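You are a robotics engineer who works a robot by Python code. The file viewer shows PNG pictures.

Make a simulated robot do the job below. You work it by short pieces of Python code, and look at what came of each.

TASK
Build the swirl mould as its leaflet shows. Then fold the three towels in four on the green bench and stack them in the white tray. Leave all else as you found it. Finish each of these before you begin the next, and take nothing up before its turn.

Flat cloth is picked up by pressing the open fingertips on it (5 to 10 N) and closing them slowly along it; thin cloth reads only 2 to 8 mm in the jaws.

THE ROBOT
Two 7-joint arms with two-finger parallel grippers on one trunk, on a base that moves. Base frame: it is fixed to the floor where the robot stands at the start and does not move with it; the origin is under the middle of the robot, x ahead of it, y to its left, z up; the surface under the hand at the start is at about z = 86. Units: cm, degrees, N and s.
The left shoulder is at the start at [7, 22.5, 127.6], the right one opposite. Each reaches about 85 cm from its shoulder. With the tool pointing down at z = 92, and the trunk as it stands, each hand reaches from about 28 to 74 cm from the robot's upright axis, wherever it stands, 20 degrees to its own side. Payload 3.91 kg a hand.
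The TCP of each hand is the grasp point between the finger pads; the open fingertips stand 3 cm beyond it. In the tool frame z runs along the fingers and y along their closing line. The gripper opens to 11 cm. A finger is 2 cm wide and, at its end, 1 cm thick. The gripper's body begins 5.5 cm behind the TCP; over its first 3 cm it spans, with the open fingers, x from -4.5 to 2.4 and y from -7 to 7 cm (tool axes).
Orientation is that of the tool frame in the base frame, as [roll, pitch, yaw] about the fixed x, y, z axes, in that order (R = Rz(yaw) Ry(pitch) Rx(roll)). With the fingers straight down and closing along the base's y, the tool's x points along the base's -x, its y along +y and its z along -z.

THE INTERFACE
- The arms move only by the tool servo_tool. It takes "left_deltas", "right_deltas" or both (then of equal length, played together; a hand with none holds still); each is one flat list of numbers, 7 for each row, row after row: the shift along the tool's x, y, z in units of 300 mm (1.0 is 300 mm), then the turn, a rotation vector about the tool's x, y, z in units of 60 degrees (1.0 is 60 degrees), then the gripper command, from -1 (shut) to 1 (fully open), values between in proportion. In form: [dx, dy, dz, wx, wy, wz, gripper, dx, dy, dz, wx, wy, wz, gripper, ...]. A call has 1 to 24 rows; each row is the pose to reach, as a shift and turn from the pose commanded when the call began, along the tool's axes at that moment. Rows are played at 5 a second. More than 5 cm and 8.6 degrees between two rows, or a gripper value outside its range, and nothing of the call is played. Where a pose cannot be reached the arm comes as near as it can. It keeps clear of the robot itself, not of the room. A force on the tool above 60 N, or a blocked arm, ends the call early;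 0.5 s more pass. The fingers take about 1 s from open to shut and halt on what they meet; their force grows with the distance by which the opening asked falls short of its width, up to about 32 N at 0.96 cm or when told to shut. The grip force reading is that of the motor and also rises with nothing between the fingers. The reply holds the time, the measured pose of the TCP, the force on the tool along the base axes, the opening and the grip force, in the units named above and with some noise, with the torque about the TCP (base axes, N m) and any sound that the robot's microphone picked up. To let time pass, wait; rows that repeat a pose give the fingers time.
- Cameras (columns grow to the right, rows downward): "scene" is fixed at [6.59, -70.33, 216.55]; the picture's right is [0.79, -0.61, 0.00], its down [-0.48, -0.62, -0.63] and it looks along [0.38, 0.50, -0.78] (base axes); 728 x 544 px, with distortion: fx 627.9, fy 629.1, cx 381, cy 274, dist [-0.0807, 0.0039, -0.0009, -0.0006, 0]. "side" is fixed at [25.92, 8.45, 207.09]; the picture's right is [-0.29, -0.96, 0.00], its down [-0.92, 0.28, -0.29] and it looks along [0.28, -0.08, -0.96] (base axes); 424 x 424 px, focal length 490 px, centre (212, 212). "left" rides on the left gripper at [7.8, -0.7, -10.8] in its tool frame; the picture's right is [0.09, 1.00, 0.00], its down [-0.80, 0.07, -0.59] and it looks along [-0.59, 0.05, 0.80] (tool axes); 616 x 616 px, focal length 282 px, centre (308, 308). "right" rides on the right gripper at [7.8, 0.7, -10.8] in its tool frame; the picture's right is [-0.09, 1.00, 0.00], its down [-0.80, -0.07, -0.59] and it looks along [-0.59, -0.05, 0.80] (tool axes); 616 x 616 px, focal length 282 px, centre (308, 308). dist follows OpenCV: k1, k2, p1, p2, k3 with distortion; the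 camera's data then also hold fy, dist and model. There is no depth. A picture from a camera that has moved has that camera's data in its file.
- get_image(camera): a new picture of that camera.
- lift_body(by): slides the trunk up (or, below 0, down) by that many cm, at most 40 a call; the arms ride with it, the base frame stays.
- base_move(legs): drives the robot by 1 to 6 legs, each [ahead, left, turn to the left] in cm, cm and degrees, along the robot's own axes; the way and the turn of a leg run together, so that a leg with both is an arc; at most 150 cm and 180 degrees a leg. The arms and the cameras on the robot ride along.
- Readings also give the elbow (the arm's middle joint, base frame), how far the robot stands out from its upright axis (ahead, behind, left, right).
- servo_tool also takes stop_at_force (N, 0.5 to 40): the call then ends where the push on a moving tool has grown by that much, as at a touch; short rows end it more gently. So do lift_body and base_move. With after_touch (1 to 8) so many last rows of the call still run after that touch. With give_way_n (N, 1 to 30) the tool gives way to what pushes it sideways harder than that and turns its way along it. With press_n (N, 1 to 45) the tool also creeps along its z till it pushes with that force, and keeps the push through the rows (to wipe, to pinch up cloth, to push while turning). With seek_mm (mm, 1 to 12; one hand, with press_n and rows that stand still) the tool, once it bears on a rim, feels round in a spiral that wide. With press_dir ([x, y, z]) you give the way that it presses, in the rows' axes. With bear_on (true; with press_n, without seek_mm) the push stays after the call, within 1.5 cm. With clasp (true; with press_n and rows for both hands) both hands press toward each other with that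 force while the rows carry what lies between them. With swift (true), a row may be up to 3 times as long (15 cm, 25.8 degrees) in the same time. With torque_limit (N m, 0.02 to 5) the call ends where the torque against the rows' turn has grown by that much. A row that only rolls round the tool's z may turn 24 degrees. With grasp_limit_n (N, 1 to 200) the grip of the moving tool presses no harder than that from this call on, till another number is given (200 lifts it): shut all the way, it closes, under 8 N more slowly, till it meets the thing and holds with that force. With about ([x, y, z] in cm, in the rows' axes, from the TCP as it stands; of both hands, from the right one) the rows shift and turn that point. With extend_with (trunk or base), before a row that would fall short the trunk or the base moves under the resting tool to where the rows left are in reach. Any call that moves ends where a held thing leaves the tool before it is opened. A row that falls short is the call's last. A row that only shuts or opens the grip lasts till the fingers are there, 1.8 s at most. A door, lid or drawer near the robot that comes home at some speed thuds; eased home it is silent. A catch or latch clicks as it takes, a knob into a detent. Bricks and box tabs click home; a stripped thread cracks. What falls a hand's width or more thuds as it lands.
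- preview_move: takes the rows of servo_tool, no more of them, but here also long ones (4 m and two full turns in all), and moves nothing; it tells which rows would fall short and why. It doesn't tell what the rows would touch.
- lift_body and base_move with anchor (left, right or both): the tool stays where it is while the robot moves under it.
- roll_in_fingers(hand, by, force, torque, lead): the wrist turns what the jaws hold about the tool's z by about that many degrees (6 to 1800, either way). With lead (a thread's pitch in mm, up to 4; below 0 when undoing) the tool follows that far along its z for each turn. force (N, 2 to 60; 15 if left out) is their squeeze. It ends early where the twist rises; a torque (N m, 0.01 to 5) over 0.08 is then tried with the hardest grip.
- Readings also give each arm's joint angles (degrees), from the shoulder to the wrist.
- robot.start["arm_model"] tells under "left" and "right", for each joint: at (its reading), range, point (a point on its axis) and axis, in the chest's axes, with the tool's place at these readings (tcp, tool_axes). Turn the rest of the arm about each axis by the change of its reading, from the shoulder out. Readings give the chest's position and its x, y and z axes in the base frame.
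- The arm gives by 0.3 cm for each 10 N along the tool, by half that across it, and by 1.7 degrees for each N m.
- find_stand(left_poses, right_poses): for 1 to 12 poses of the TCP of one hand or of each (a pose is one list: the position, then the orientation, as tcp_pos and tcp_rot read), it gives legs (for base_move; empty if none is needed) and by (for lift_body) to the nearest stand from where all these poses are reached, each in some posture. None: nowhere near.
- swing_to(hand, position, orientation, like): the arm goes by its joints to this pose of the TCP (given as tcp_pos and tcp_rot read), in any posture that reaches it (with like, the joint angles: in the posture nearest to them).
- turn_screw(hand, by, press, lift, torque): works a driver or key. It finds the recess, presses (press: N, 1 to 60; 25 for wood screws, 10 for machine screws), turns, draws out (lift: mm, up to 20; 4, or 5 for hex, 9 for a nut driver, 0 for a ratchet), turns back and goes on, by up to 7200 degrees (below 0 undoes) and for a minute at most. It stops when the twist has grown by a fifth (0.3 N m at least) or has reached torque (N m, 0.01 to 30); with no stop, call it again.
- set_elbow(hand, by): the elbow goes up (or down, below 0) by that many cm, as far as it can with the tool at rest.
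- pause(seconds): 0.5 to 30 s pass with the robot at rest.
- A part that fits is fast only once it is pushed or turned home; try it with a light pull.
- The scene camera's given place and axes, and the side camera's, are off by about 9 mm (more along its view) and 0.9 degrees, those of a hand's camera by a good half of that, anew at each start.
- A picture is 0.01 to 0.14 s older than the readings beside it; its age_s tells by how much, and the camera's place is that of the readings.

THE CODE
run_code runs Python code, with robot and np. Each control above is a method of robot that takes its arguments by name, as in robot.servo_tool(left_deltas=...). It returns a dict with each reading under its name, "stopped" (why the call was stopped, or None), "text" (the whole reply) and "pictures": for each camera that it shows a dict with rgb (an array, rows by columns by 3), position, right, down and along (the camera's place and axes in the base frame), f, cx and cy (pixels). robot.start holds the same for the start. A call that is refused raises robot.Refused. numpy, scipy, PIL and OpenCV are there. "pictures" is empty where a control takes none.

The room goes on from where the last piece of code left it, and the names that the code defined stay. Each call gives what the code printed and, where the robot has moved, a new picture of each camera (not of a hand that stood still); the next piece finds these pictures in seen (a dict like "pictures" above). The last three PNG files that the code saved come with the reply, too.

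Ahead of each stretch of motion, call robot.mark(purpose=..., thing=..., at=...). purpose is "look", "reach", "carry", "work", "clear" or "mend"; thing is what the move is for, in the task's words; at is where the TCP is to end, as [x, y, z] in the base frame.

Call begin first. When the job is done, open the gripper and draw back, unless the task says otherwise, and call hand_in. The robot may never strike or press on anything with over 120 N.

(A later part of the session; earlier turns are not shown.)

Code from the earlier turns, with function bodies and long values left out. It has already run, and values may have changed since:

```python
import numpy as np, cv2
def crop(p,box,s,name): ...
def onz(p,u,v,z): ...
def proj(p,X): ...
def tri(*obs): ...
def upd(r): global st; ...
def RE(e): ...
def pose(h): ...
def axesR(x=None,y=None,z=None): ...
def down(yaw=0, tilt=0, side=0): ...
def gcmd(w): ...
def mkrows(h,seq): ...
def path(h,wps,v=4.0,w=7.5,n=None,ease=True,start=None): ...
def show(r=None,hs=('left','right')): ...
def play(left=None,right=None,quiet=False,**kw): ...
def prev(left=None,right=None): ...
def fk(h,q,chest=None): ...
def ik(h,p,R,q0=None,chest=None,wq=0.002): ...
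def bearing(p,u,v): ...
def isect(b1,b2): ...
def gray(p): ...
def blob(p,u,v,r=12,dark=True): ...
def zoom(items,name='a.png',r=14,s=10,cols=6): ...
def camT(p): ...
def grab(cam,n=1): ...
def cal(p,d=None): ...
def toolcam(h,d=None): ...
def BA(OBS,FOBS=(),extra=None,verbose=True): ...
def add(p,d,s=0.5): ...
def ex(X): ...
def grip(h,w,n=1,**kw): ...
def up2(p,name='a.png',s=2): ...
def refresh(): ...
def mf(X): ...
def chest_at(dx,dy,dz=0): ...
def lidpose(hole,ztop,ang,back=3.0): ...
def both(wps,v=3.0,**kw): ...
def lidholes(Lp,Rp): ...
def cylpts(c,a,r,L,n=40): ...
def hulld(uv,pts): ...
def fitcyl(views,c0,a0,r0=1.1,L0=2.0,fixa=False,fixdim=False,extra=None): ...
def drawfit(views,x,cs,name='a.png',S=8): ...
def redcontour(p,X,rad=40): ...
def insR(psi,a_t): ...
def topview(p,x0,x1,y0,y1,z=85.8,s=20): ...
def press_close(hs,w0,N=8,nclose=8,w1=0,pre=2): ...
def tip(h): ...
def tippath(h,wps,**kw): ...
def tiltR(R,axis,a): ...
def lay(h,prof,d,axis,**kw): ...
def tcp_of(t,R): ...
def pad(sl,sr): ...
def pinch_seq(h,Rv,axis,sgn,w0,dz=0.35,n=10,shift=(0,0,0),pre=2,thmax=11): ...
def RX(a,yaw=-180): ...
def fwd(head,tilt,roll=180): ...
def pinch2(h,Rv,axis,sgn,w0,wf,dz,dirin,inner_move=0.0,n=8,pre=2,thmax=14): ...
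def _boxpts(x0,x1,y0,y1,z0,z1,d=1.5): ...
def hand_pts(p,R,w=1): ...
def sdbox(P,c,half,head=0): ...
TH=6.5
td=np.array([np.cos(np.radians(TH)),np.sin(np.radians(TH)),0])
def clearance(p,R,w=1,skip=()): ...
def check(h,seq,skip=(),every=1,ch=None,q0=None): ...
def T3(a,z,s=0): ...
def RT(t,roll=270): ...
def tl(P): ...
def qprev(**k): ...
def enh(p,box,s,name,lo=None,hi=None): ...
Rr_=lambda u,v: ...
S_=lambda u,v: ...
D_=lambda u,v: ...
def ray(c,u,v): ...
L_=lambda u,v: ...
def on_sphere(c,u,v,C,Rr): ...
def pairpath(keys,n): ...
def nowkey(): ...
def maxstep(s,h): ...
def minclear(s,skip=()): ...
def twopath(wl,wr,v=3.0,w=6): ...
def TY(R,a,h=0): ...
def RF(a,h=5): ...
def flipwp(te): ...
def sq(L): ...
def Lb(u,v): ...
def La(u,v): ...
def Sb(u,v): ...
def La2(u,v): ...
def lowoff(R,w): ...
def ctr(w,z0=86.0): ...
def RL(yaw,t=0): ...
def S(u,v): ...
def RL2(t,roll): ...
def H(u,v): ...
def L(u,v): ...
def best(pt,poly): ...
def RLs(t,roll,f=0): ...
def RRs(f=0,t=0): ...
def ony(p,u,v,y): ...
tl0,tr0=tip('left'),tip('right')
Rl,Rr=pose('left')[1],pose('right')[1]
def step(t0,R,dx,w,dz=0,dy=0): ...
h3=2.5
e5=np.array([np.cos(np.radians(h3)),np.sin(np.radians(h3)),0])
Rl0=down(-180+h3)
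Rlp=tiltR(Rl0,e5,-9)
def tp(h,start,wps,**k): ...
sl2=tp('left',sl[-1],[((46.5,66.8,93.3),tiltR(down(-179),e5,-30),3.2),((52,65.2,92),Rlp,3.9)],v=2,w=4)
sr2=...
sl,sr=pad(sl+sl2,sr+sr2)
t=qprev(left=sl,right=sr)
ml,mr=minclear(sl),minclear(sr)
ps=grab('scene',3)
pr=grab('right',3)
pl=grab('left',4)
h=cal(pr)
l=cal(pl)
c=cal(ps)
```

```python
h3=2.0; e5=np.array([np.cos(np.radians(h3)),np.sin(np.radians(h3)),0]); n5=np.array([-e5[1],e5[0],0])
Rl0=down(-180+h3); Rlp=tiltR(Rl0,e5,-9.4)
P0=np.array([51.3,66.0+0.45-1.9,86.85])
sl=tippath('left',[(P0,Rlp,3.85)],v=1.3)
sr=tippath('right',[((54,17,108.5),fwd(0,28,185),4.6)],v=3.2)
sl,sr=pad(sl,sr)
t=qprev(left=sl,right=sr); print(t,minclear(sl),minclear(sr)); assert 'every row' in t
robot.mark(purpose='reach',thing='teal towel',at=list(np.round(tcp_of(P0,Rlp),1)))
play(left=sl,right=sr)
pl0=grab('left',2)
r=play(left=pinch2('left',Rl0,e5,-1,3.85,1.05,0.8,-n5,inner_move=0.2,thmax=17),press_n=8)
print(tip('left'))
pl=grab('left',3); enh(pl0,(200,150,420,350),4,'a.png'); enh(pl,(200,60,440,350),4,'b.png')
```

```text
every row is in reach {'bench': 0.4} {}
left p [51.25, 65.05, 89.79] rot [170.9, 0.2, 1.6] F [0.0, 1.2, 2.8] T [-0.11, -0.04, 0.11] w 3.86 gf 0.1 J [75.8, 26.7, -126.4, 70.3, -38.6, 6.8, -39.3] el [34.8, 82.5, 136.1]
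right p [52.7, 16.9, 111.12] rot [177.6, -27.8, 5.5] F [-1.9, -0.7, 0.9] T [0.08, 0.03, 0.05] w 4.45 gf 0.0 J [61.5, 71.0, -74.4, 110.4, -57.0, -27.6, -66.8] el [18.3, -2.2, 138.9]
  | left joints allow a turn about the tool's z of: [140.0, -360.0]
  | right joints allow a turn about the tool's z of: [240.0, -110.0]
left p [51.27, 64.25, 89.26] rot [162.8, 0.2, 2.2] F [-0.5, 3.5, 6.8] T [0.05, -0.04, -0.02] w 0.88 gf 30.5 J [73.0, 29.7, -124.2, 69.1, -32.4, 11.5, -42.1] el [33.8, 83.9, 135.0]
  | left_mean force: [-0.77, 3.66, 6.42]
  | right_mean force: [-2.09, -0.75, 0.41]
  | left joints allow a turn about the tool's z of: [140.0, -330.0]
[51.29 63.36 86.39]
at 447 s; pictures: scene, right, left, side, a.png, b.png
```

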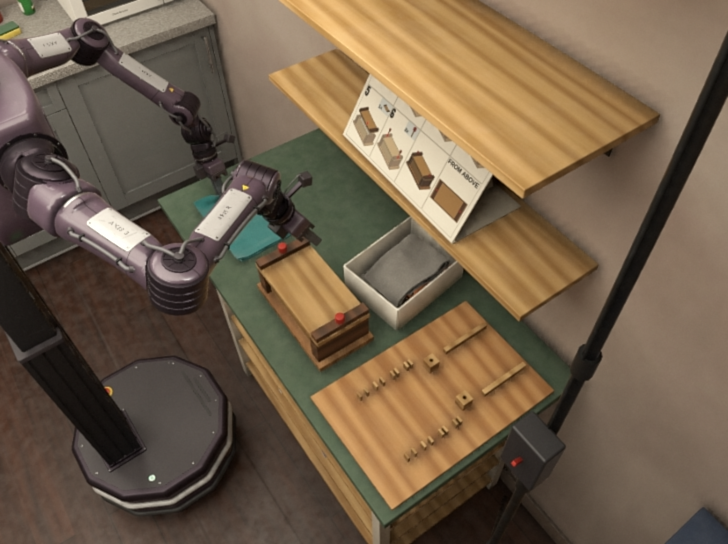

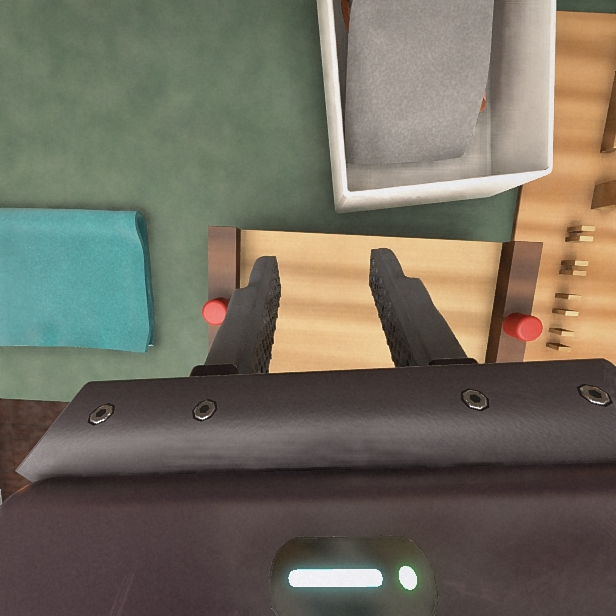

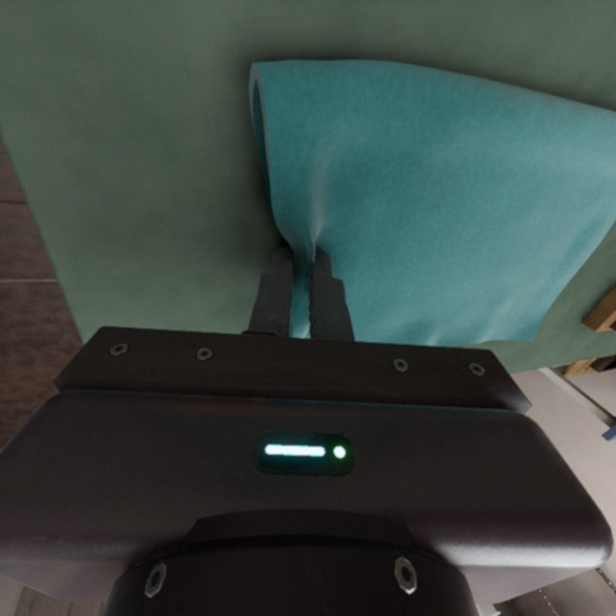

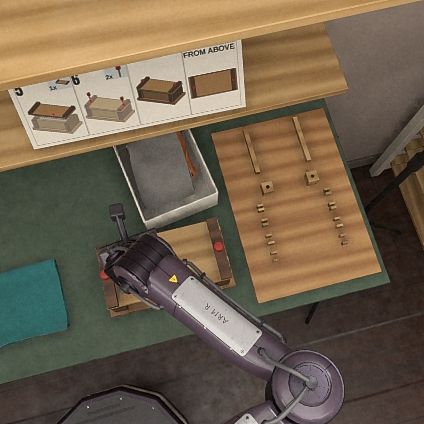

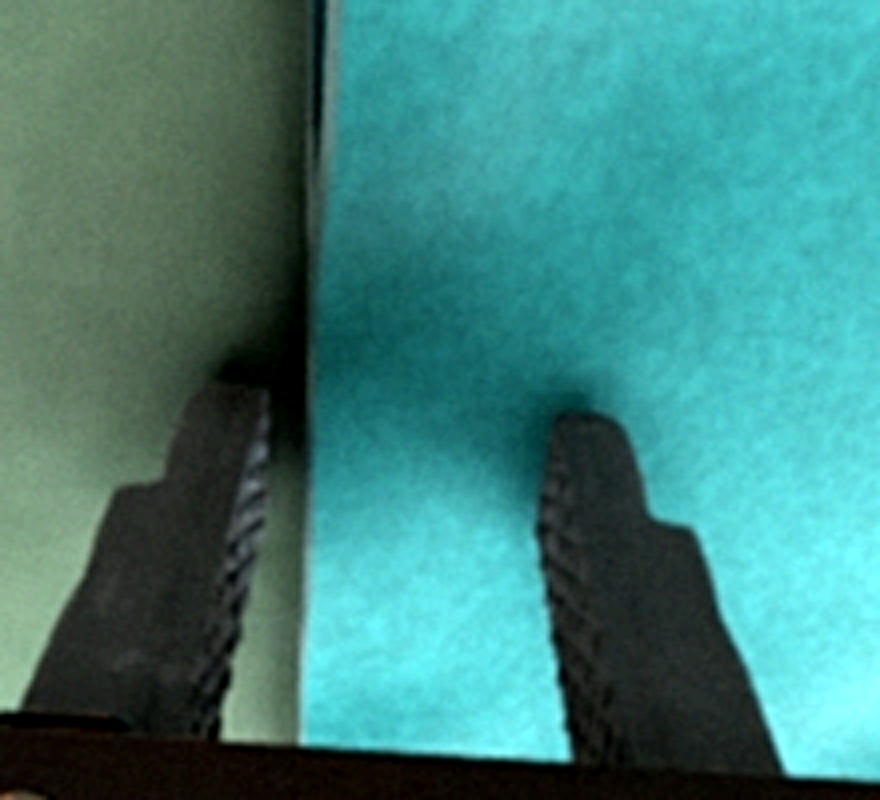

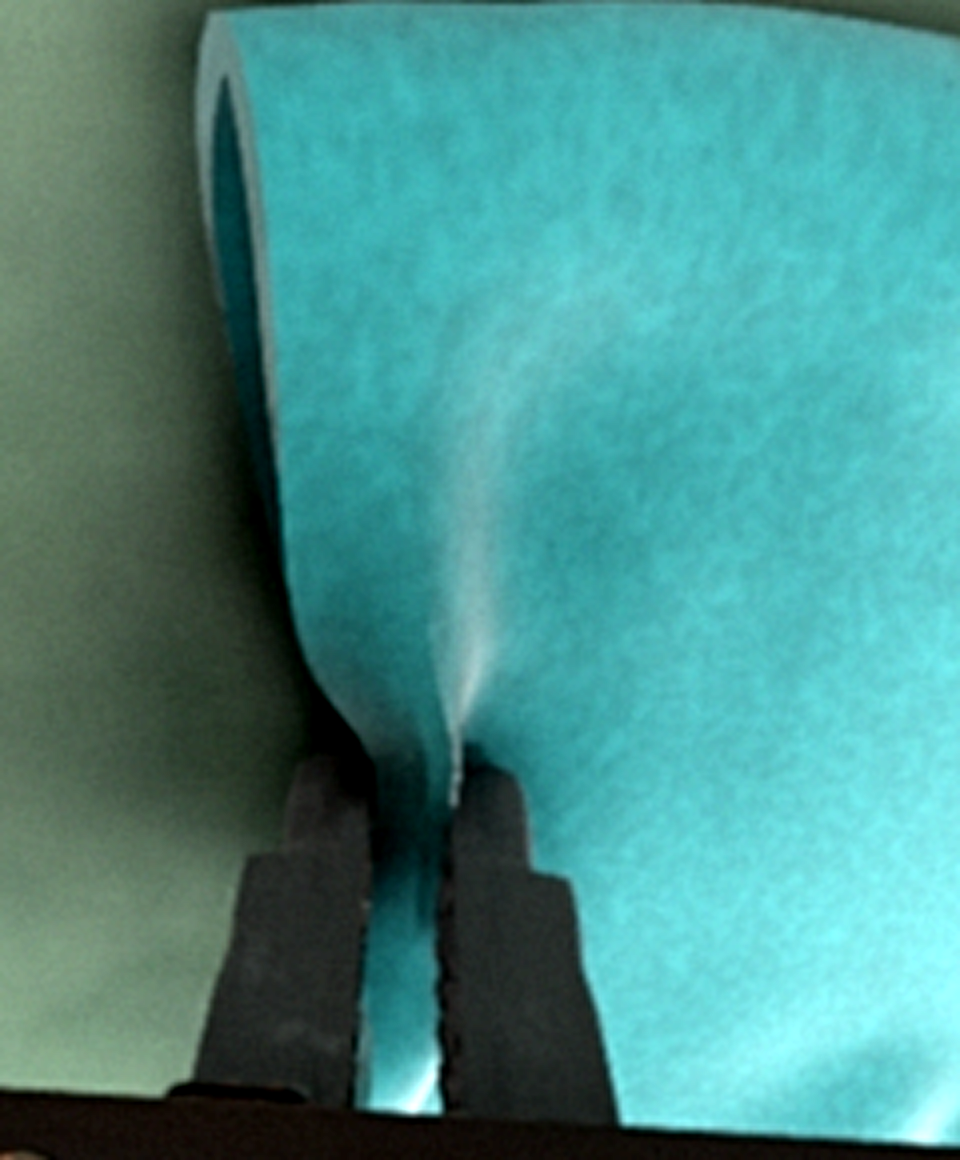

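```python
te=8
wp=[((51.3,63.2,89),RF(-15,2),0),((51.35,60.3,93.3),RF(-11,2),0),((51.45,55.5,96.7),RF(-6,1.5),0),((51.5,51,97.1),RF(-2,1),0),((51.6,46.8,95.2),RF(2,0.5),0),((51.7,44,92.3),RF(5.5,0),0),((51.7,42.7,89.6),RF(te,0),0)]
sF=tippath('left',wp,v=2.0,w=4)
t=qprev(left=sF); print(len(sF),t,minclear(sF)); q=check('left',sF,every=4)
k=int(np.argmin([abs((p+3*R.as_matrix()[:,2])[1]-53.5) for p,R,w in sF])); print(k)
if 'every row' in t:
    robot.mark(purpose='work',thing='teal towel',at=list(np.round(sF[-1][0],1)))
    play(left=sF[:k+1])
    pl=grab('left',3); pr=grab('right',3); ps=grab('scene',3)
    enh(pl,(150,0,616,350),2,'a.png'); enh(pr,(0,150,200,400),4,'b.png'); enh(ps,(170,140,310,280),7,'c.png',lo=15,hi=150)
```

```text
17 left hand would fall short: row 16, 17 (row 16: the arm would meet the robot's body; short by 1.3 cm and 1.0 d {'bench': 1.0}
0 [51.3 63.3 87.5] [('bench', np.float64(1.0)), ('shelf', np.float64(16.3))] q [  74.   30. -124.   70.  -34.   11.  -41.] err 0.0 el [ 34.  84. 136.]
4 [51.4 59.7 93.9] [('bench', np.float64(7.7)), ('shelf', np.float64(12.4))] q [  83.   26. -122.   79.  -46.    6.  -33.] err 0.0 el [ 36.  82. 140.]
8 [51.5 52.9 97. ] [('shelf', np.float64(10.4)), ('bench', np.float64(10.9))] q [  86.   13. -120.   76.  -56.    5.  -24.] err 0.0 el [ 38.  76. 141.]
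12 [51.6 45.9 94.5] [('bench', np.float64(8.5)), ('shelf', np.float64(11.5))] q [  81.   -8. -123.   54.  -62.    8.  -22.] err 0.0 el [ 37.  65. 138.]
16 [51.7 42.7 89.6] [('bench', np.float64(3.4)), ('mould', np.float64(7.0))] q [ 57. -22. -65.  10. -62. -46. -74.] err 0.0 el [ 32.  58. 130.]
8
at 447 s; pictures: scene, side
```

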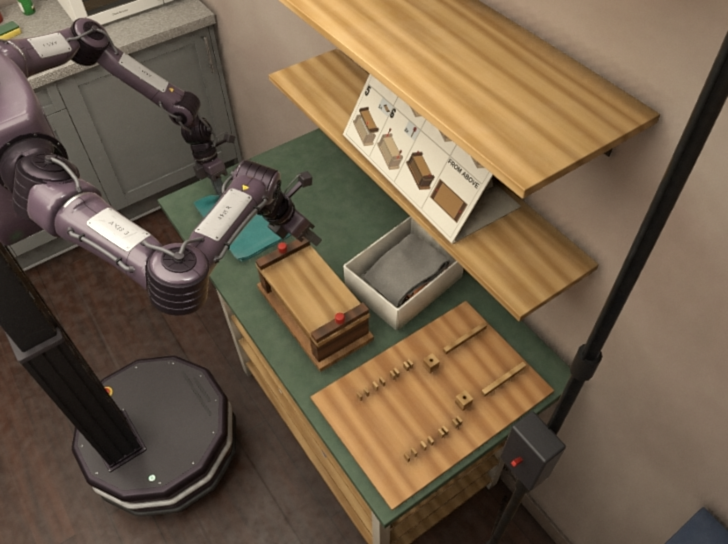

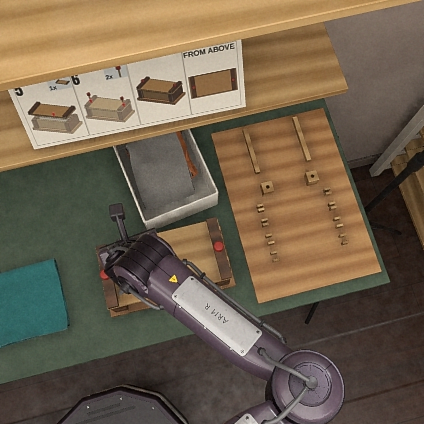

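```python
te=2
wp=[((51.3,63.2,89),RF(-15,2),0),((51.35,60.3,93.3),RF(-11,2),0),((51.45,55.5,96.7),RF(-7,1.5),0),((51.5,51,97.1),RF(-4,1),0),((51.6,46.8,95.2),RF(-1,0.5),0),((51.7,44,92.3),RF(1,0),0),((51.7,42.7,89.6),RF(te,0),0)]
sF=tippath('left',wp,v=2.0,w=4)
t=qprev(left=sF); print(len(sF),t,minclear(sF))
k=int(np.argmin([abs((p+3*R.as_matrix()[:,2])[1]-53.5) for p,R,w in sF])); print(k)
if 'every row' in t:
    robot.mark(purpose='work',thing='teal towel',at=list(np.round(sF[-1][0],1)))
    play(left=sF[:k+1])
    pl=grab('left',3); pr=grab('right',3); ps=grab('scene',3)
    enh(pl,(150,0,616,350),2,'a.png'); enh(pr,(0,150,200,400),4,'b.png'); enh(ps,(170,140,310,280),7,'c.png',lo=15,hi=150)
```

```text
17 every row is in reach {'bench': 1.0}
8
left p [51.44, 53.09, 99.83] rot [174.9, -0.1, 1.1] F [0.7, 1.8, 1.4] T [-0.28, -0.06, -0.04] w 0.85 gf 28.9 J [85.7, 15.1, -119.2, 77.9, -54.6, 3.7, -23.8] el [37.7, 76.5, 140.8]
  | left joints allow a turn about the tool's z of: [160.0, -220.0]
at 450 s; pictures: scene, left, side, a.png, b.png, c.png
```

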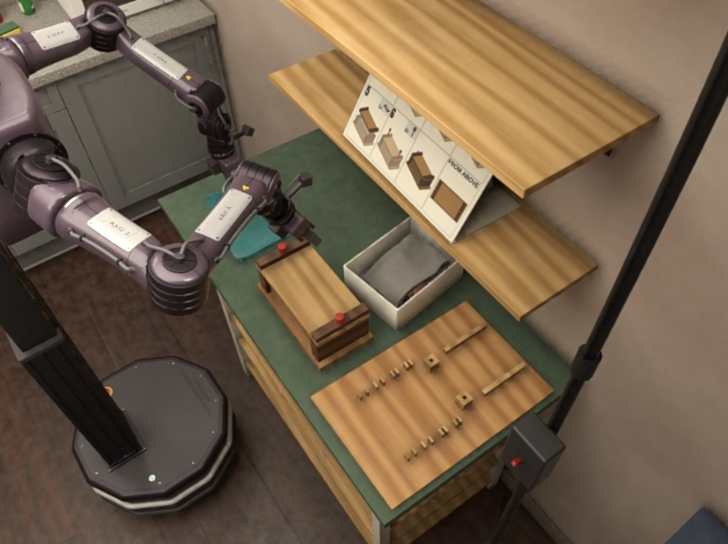

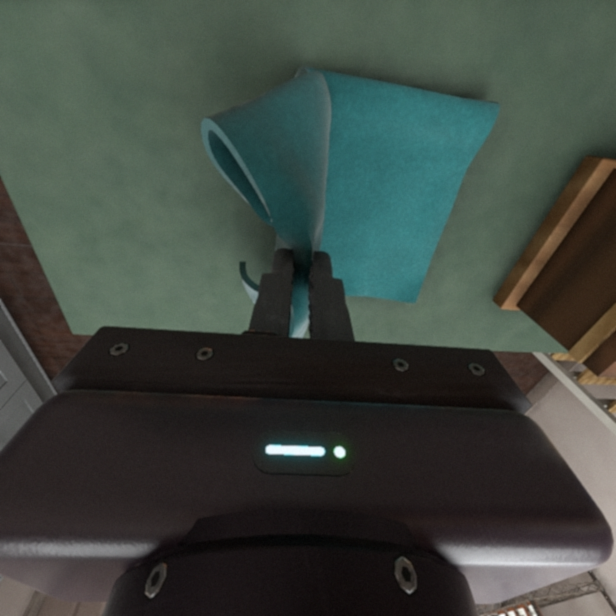

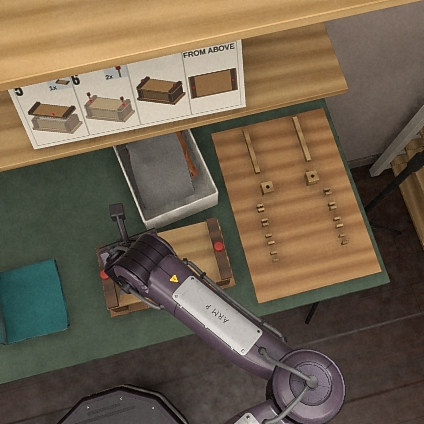

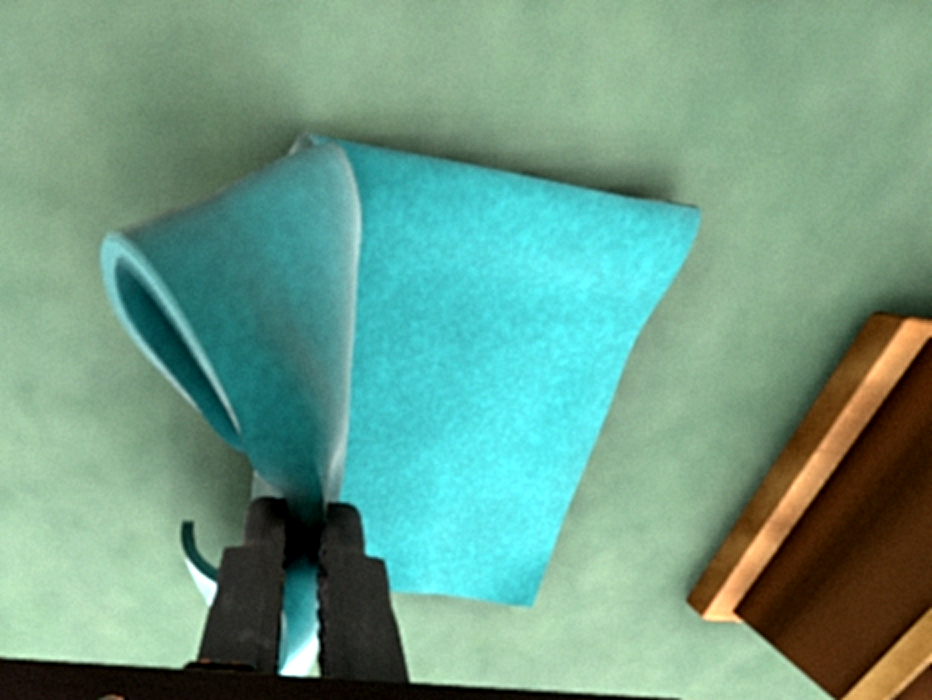

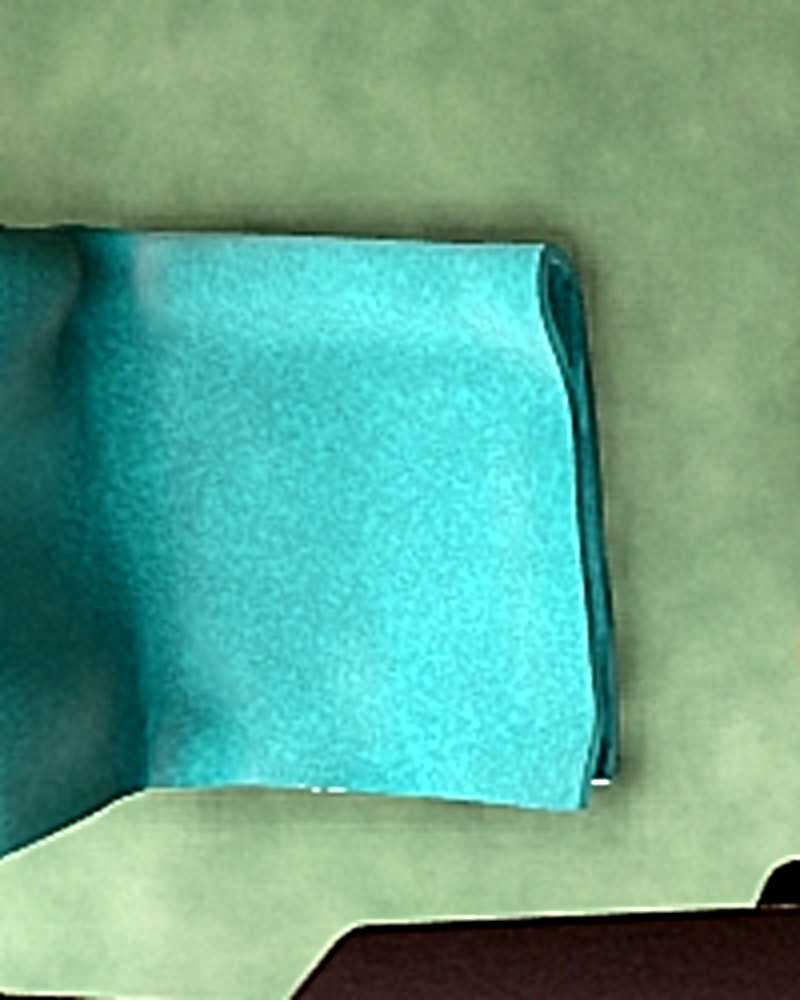

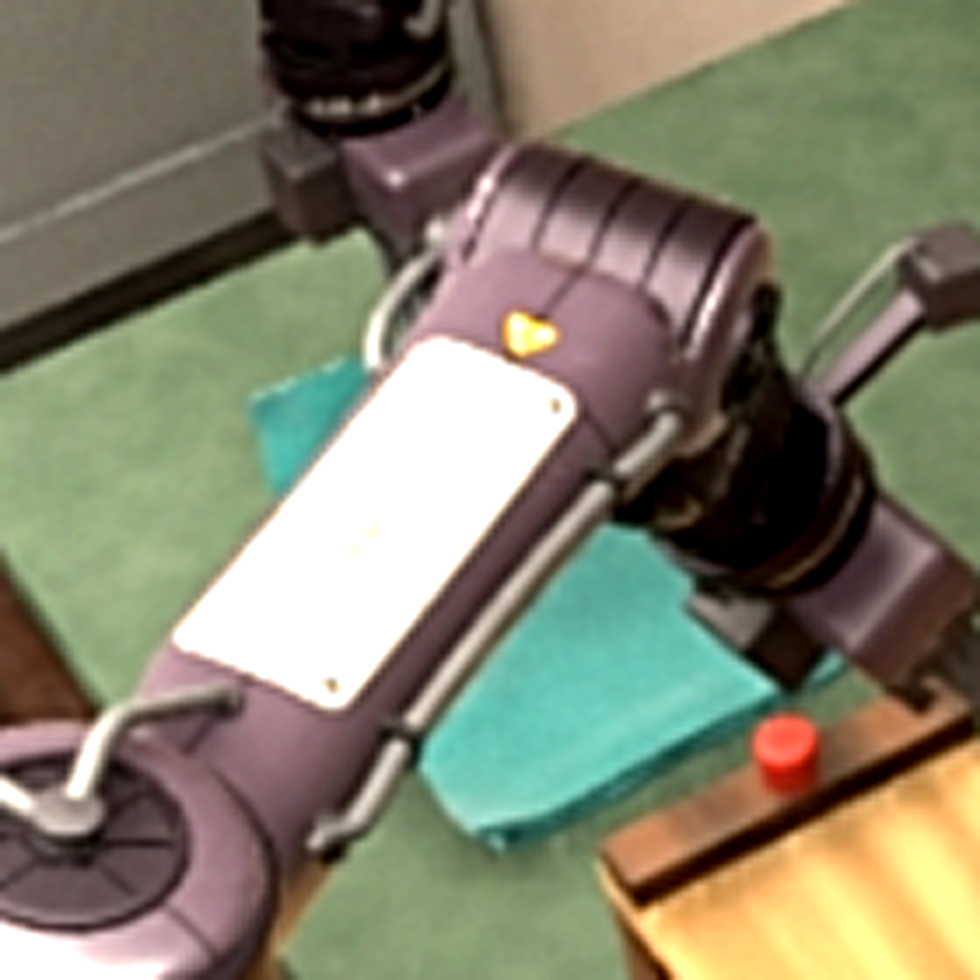

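```python
sF2=tippath('left',wp[3:],v=2.0,w=4)
t=qprev(left=sF2); print(len(sF2),t); assert 'every row' in t
play(left=sF2)
pl=grab('left',3); pr=grab('right',3); ps=grab('scene',3); pd=grab('side',3)
enh(pl,(60,0,460,350),3,'a.png'); enh(pr,(0,170,200,390),5,'b.png'); enh(pd,(0,240,110,360),8,'c.png',lo=10,hi=150)
```

```text
9 every row is in reach
left p [51.65, 42.59, 92.6] rot [-178.4, -0.3, 0.0] F [-0.3, 1.0, 0.6] T [-0.14, -0.2, 0.07] w 0.83 gf 28.7 J [72.1, -15.6, -125.6, 39.3, -57.9, 9.7, -26.2] el [35.0, 60.8, 134.2]
  | left joints allow a turn about the tool's z of: [160.0, -280.0]
at 453 s; pictures: scene, left, side, a.png, b.png, c.png
```

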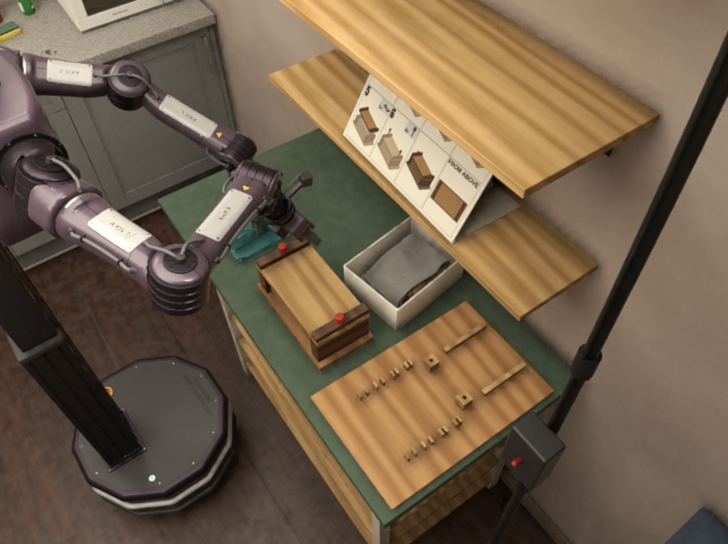

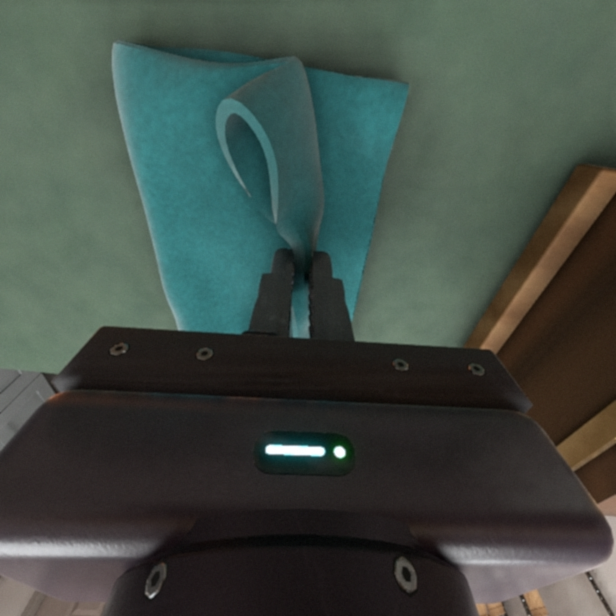

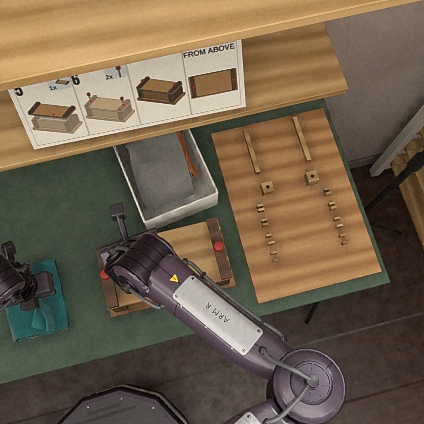

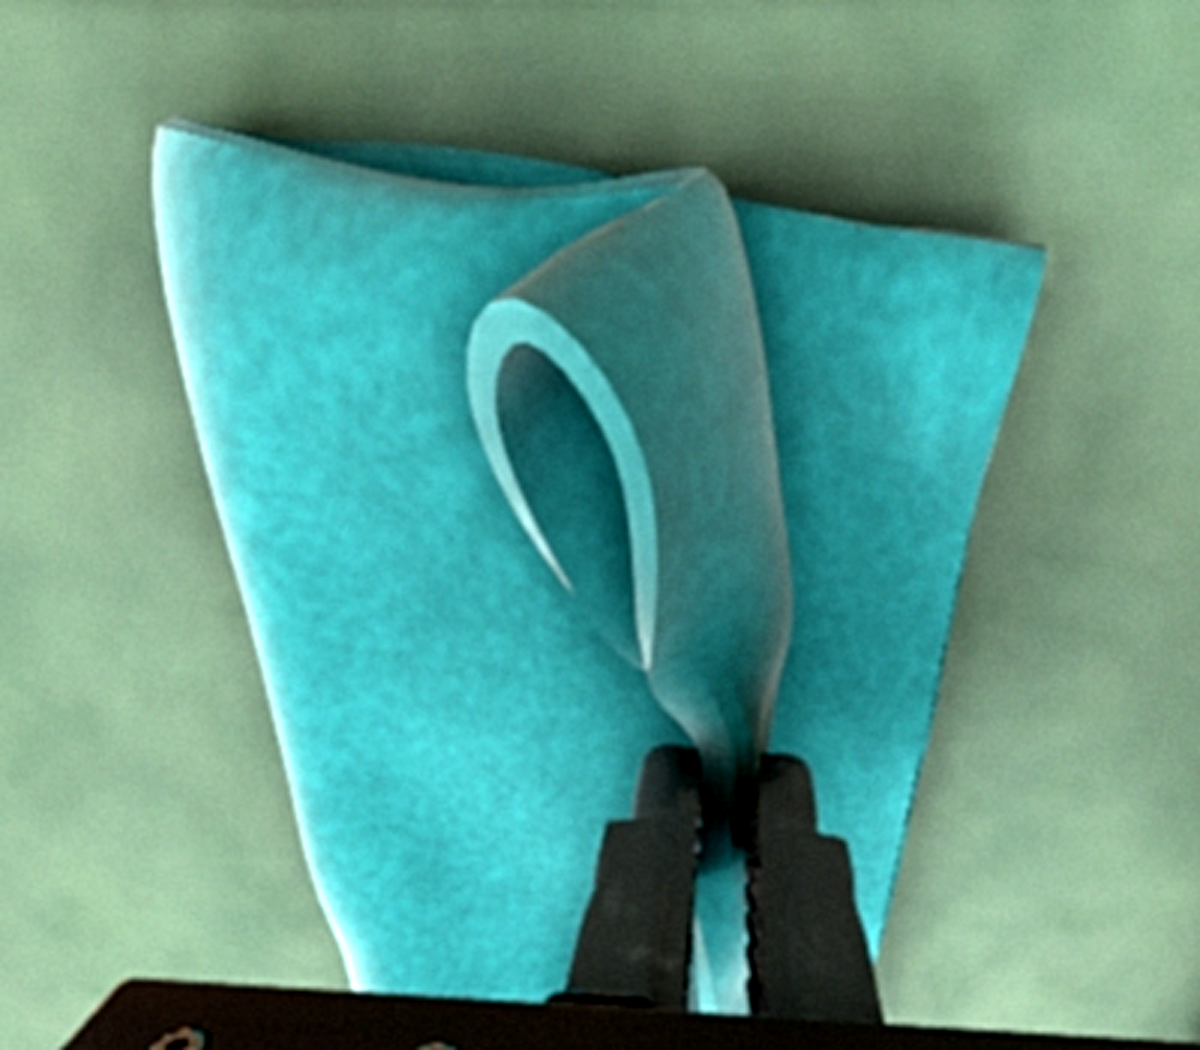

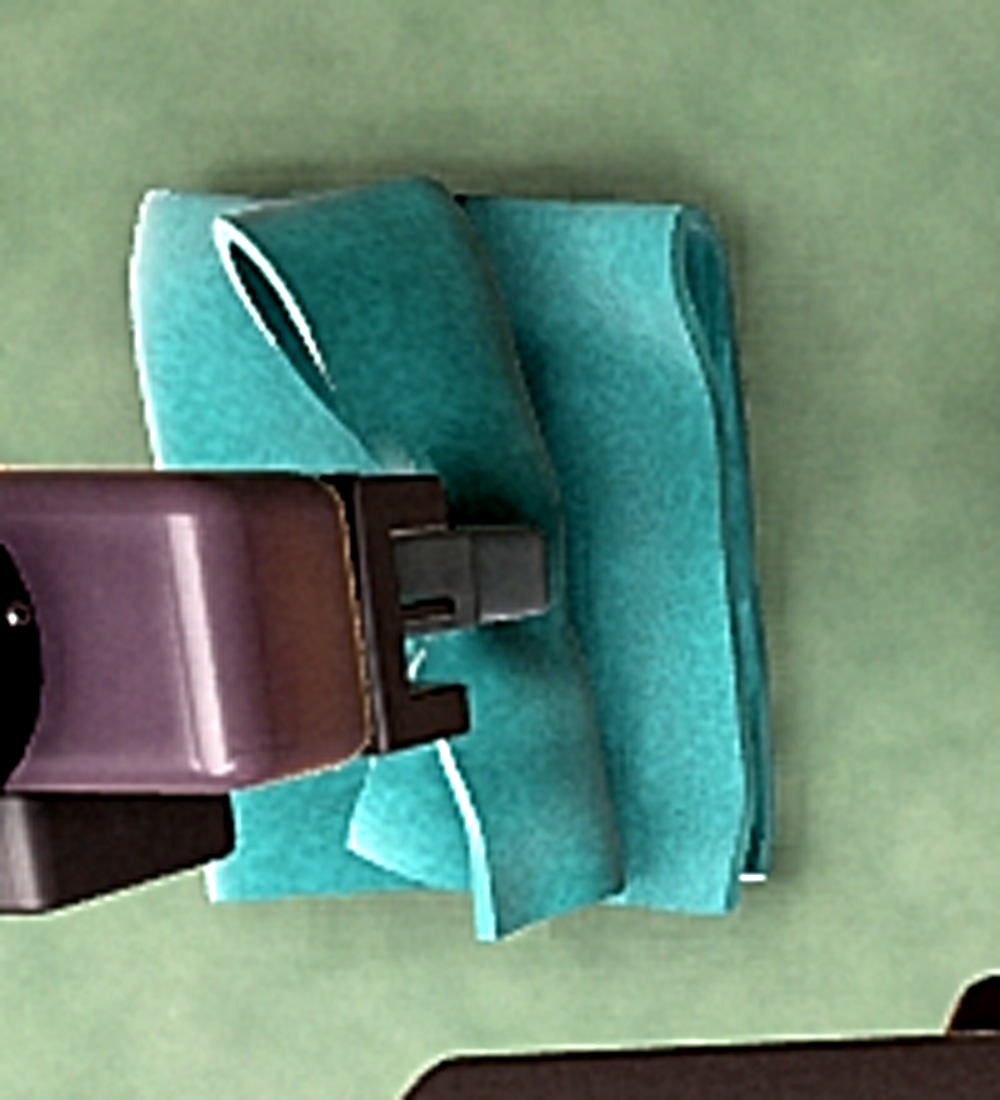

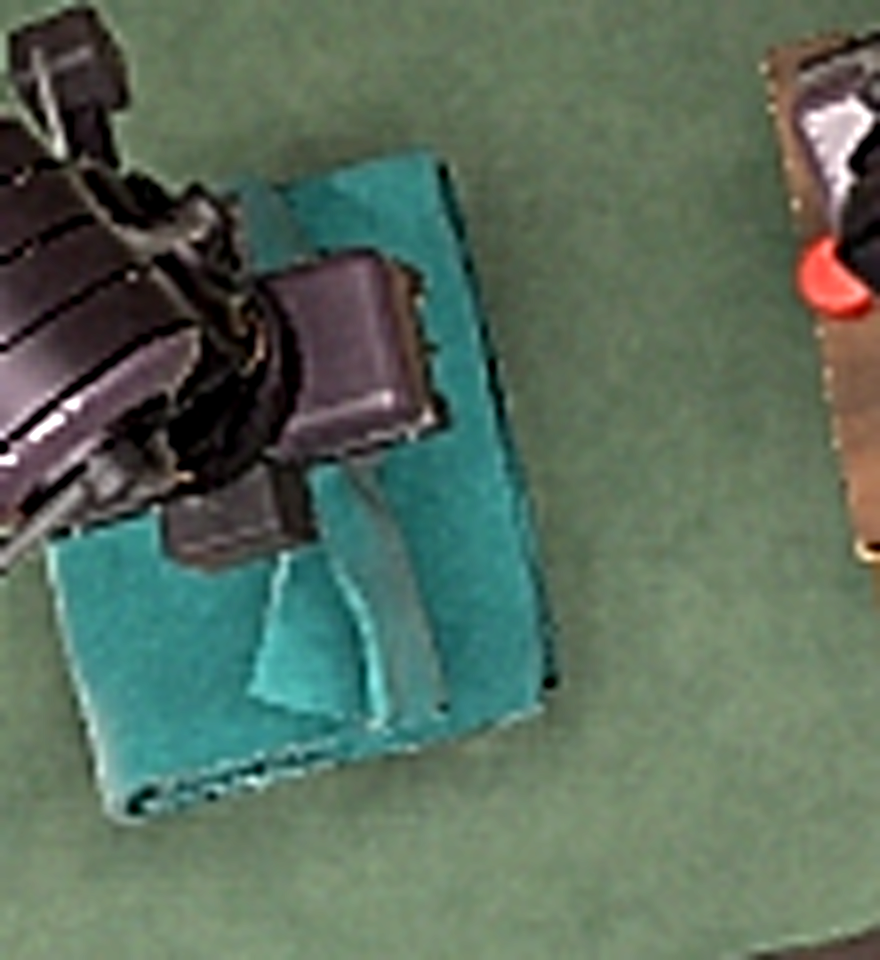

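```python
l=cal(pl); h=cal(pr); d=cal(pd)
print('crease',[onz(l,60+u/3,v/3,87.5).round(1) for u,v in ((155,200),(200,440),(270,700),(330,920))],[onz(d,u/8,240+v/8,87.5).round(1) for u,v in ((50,570),(100,790))])
print('right',[onz(l,60+u/3,v/3,87.1).round(1) for u,v in ((985,480),(930,720))])
def sq(L): return [(tcp_of(p,RF(a,0)),RF(a,0),w) for p,a,w in L]
s=sq([((51.65,42.5,89.6),2,2.4),((51.65,42.2,89.65),1,3.2),((51.65,41.7,89.75),0,3.6),((51.65,41.0,89.9),-2,3.6),((51.65,40.3,90.2),-4,3.6),((51.65,39.8,90.8),-6,3.6),((51.65,39.7,92),-7,3.6),((51.6,40.3,94),-8,3.6),((51.4,42,96.5),-8,3.6),((51.2,44.5,98.5),-8,3.6)])
t=qprev(left=s); print(t,minclear(s)); assert 'every row' in t
robot.mark(purpose='clear',thing='teal towel',at=[51.2,44.9,101.5])
play(left=s)
pl=grab('left',3); pr=grab('right',3); ps=grab('scene',3); pd=grab('side',3)
enh(pl,(120,0,480,330),3,'a.png'); enh(pr,(0,170,200,390),5,'b.png'); enh(pd,(0,240,110,360),8,'c.png',lo=10,hi=150)
```

```text
crease [array([59.8, 51.9, 87.5]), array([56.6, 52.2, 87.5]), array([51.9, 52.1, 87.5]), array([46.3, 52. , 87.5])] [array([50.9, 52. , 87.5]), array([44.1, 51.6, 87.5])]
right [array([57.2, 38.5, 87.1]), array([52.6, 38.5, 87.1])]
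every row is in reach {'bench': 3.5}
left p [51.23, 45.0, 101.52] rot [172.4, 0.3, -0.1] F [0.5, -0.2, 1.7] T [-0.01, -0.16, -0.08] w 3.65 gf 0.1 J [82.4, 6.0, -111.2, 70.4, -59.7, 3.1, -23.7] el [38.0, 71.7, 139.3]
  | left joints allow a turn about the tool's z of: [170.0, -220.0]
at 456 s; pictures: scene, left, side, a.png, b.png, c.png
```

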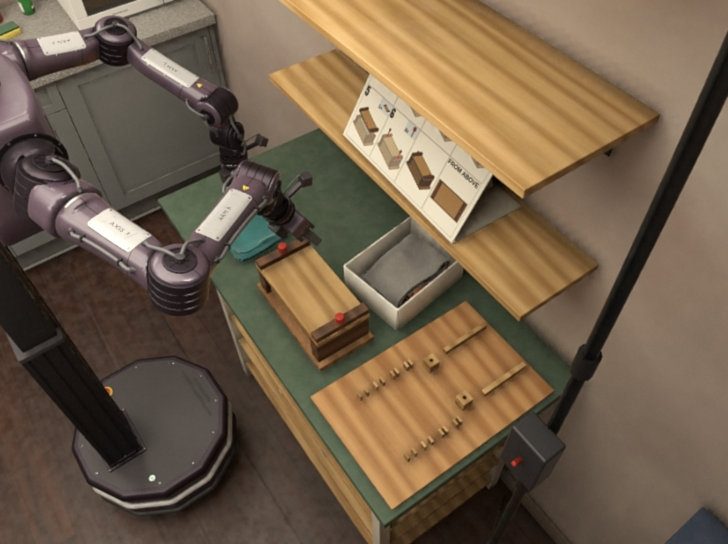

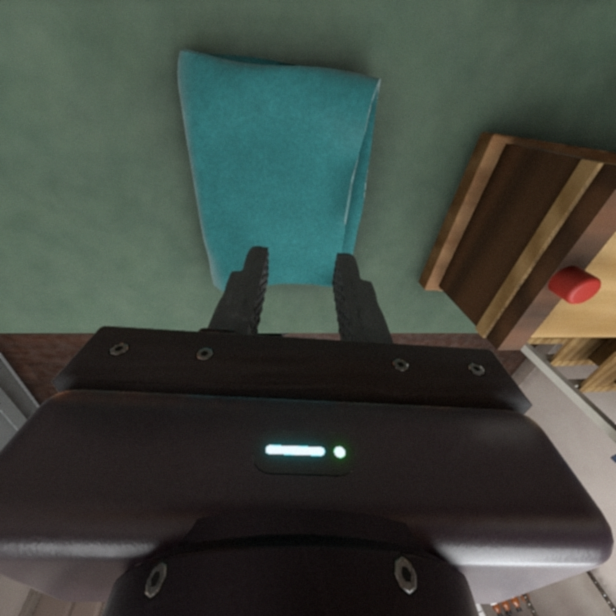

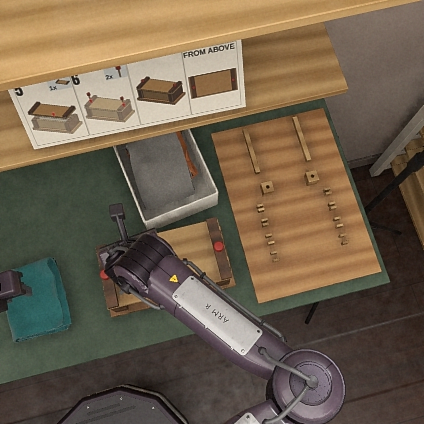

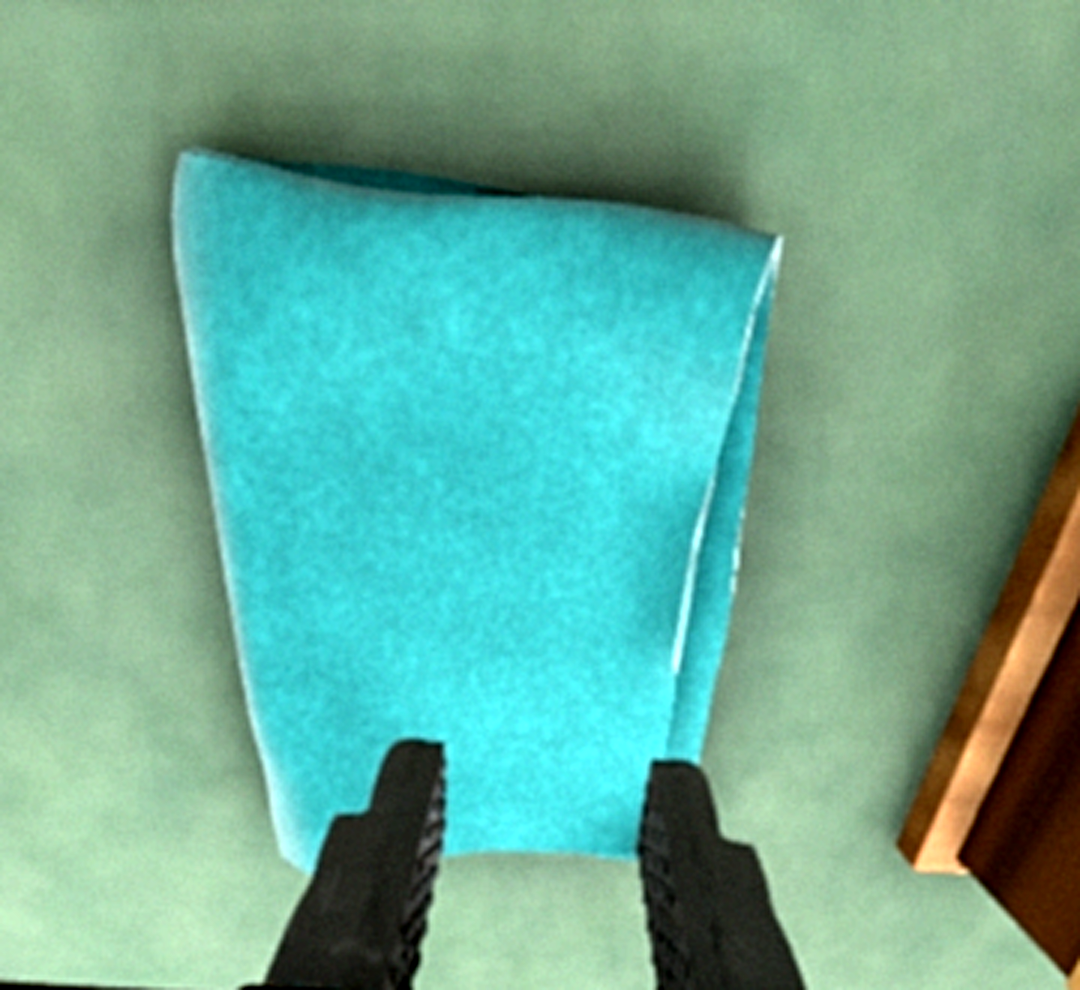

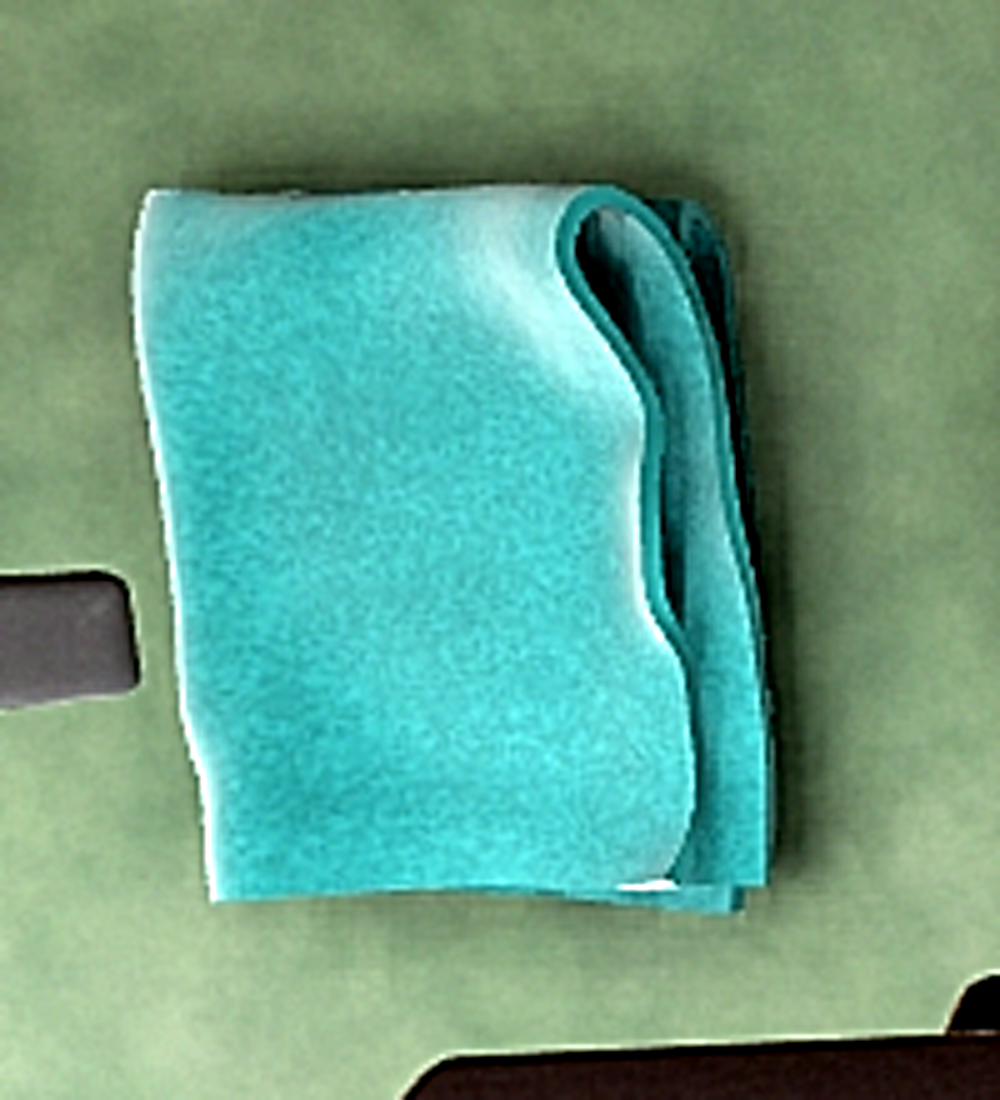

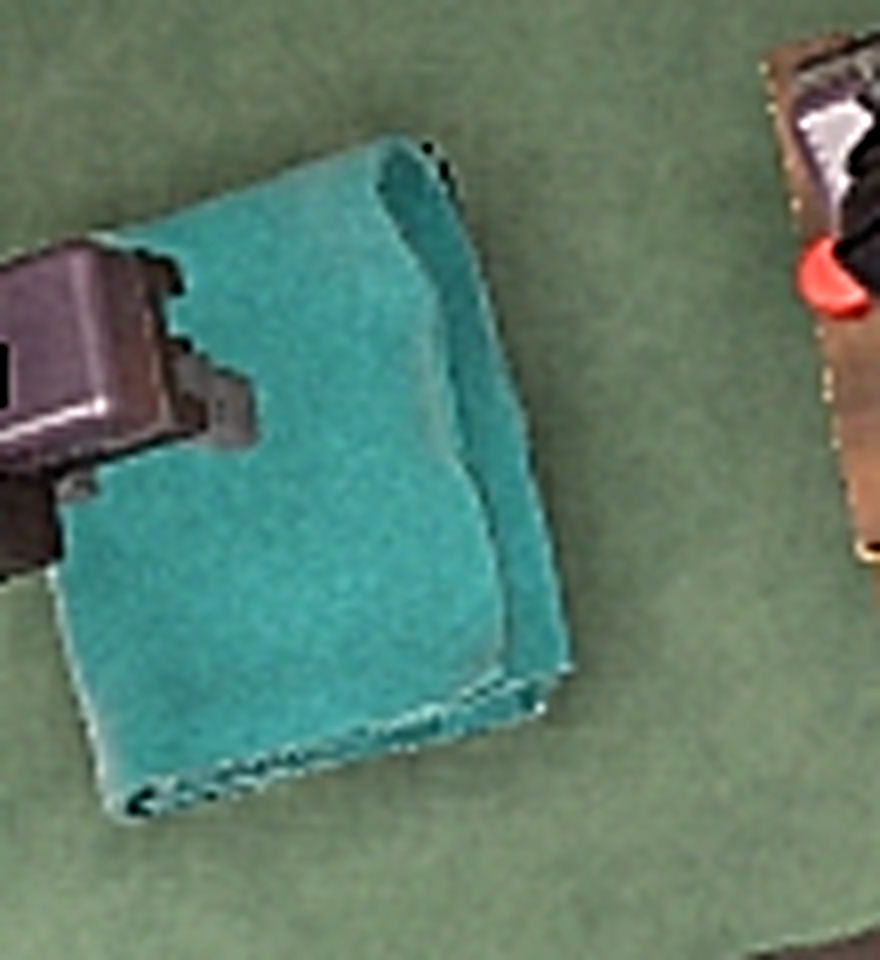

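```python
def RS(f,phi,roll=180): return tiltR(fwd(TH,f,roll),td,phi)
for a,s_,z in [(0,22,102),(0.7,14,101.5),(1,9,101),(1,3,98.3),(1,-1,96),(1,-3.7,94.3)]:
    out=[]
    for f in (32,38,44):
        for phi in (0,15,30):
            R=RS(f,phi); c_=clearance(tcp_of(T3(a,z,s_),R),R,1)
            out.append((f,phi,round(float(min(c_['shelf'],c_['leaflet'])),1),round(float(min(c_[k] for k in ('trayN','trayL','trayR','mould','peg1','peg2'))),1)))
    print(a,s_,z,out)
l=cal(pl); h=cal(pr); d=cal(pd)
print('crease',[onz(l,120+u/3,v/3,87.5).round(1) for u,v in ((175,220),(210,480),(245,690),(280,850))])
print('far',[onz(h,u/5,170+v/5,z).round(1) for u,v,z in ((160,190,88),(400,190,88.5))],'near',[onz(h,u/5,170+v/5,88).round(1) for u,v in ((215,900),(500,887))])
```

```text
0 22 102 [(32, 0, -0.9, 10.4), (32, 15, -1.0, 9.3), (32, 30, -0.8, 8.0), (38, 0, -0.3, 9.4), (38, 15, -0.8, 8.4), (38, 30, -0.6, 7.0), (44, 0, -0.1, 8.5), (44, 15, -0.0, 7.5), (44, 30, 0.6, 6.0)]
0.7 14 101.5 [(32, 0, -1.1, 6.6), (32, 15, -1.1, 6.3), (32, 30, -0.9, 6.2), (38, 0, -0.8, 6.5), (38, 15, -0.8, 6.3), (38, 30, -0.7, 6.2), (44, 0, -0.7, 6.4), (44, 15, -0.7, 6.2), (44, 30, -0.2, 6.1)]
1 9 101 [(32, 0, -0.8, 5.5), (32, 15, -1.0, 5.3), (32, 30, -0.9, 4.9), (38, 0, -0.7, 5.4), (38, 15, -0.9, 5.2), (38, 30, -1.0, 4.8), (44, 0, -0.5, 5.3), (44, 15, -0.8, 5.1), (44, 30, -0.7, 4.7)]
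1 3 98.3 [(32, 0, 0.3, 5.3), (32, 15, 0.3, 5.4), (32, 30, 0.6, 5.2), (38, 0, 0.4, 5.2), (38, 15, 0.4, 5.4), (38, 30, 1.7, 5.0), (44, 0, 0.7, 5.2), (44, 15, 0.7, 5.3), (44, 30, 2.0, 4.1)]
1 -1 96 [(32, 0, 1.4, 5.9), (32, 15, 0.9, 3.8), (32, 30, 1.4, 1.6), (38, 0, 2.7, 5.0), (38, 15, 2.7, 3.0), (38, 30, 3.9, 0.9), (44, 0, 3.0, 4.1), (44, 15, 3.0, 2.1), (44, 30, 4.3, 0.4)]
1 -3.7 94.3 [(32, 0, 1.8, 3.0), (32, 15, 1.4, 2.4), (32, 30, 1.9, 1.4), (38, 0, 4.2, 2.9), (38, 15, 3.9, 1.7), (38, 30, 4.6, 0.7), (44, 0, 4.7, 2.3), (44, 15, 4.7, 0.8), (44, 30, 6.0, 0.3)]
crease [array([59.4, 52. , 87.5]), array([54.3, 52.1, 87.5]), array([48.6, 52. , 87.5]), array([43. , 51.6, 87.5])]
far [array([60.6, 50.8, 88. ]), array([60.5, 44.6, 88.5])] near [array([43. , 51.8, 88. ]), array([43.5, 44.4, 88. ])]
at 456 s; pictures: none, as the robot has not moved
```

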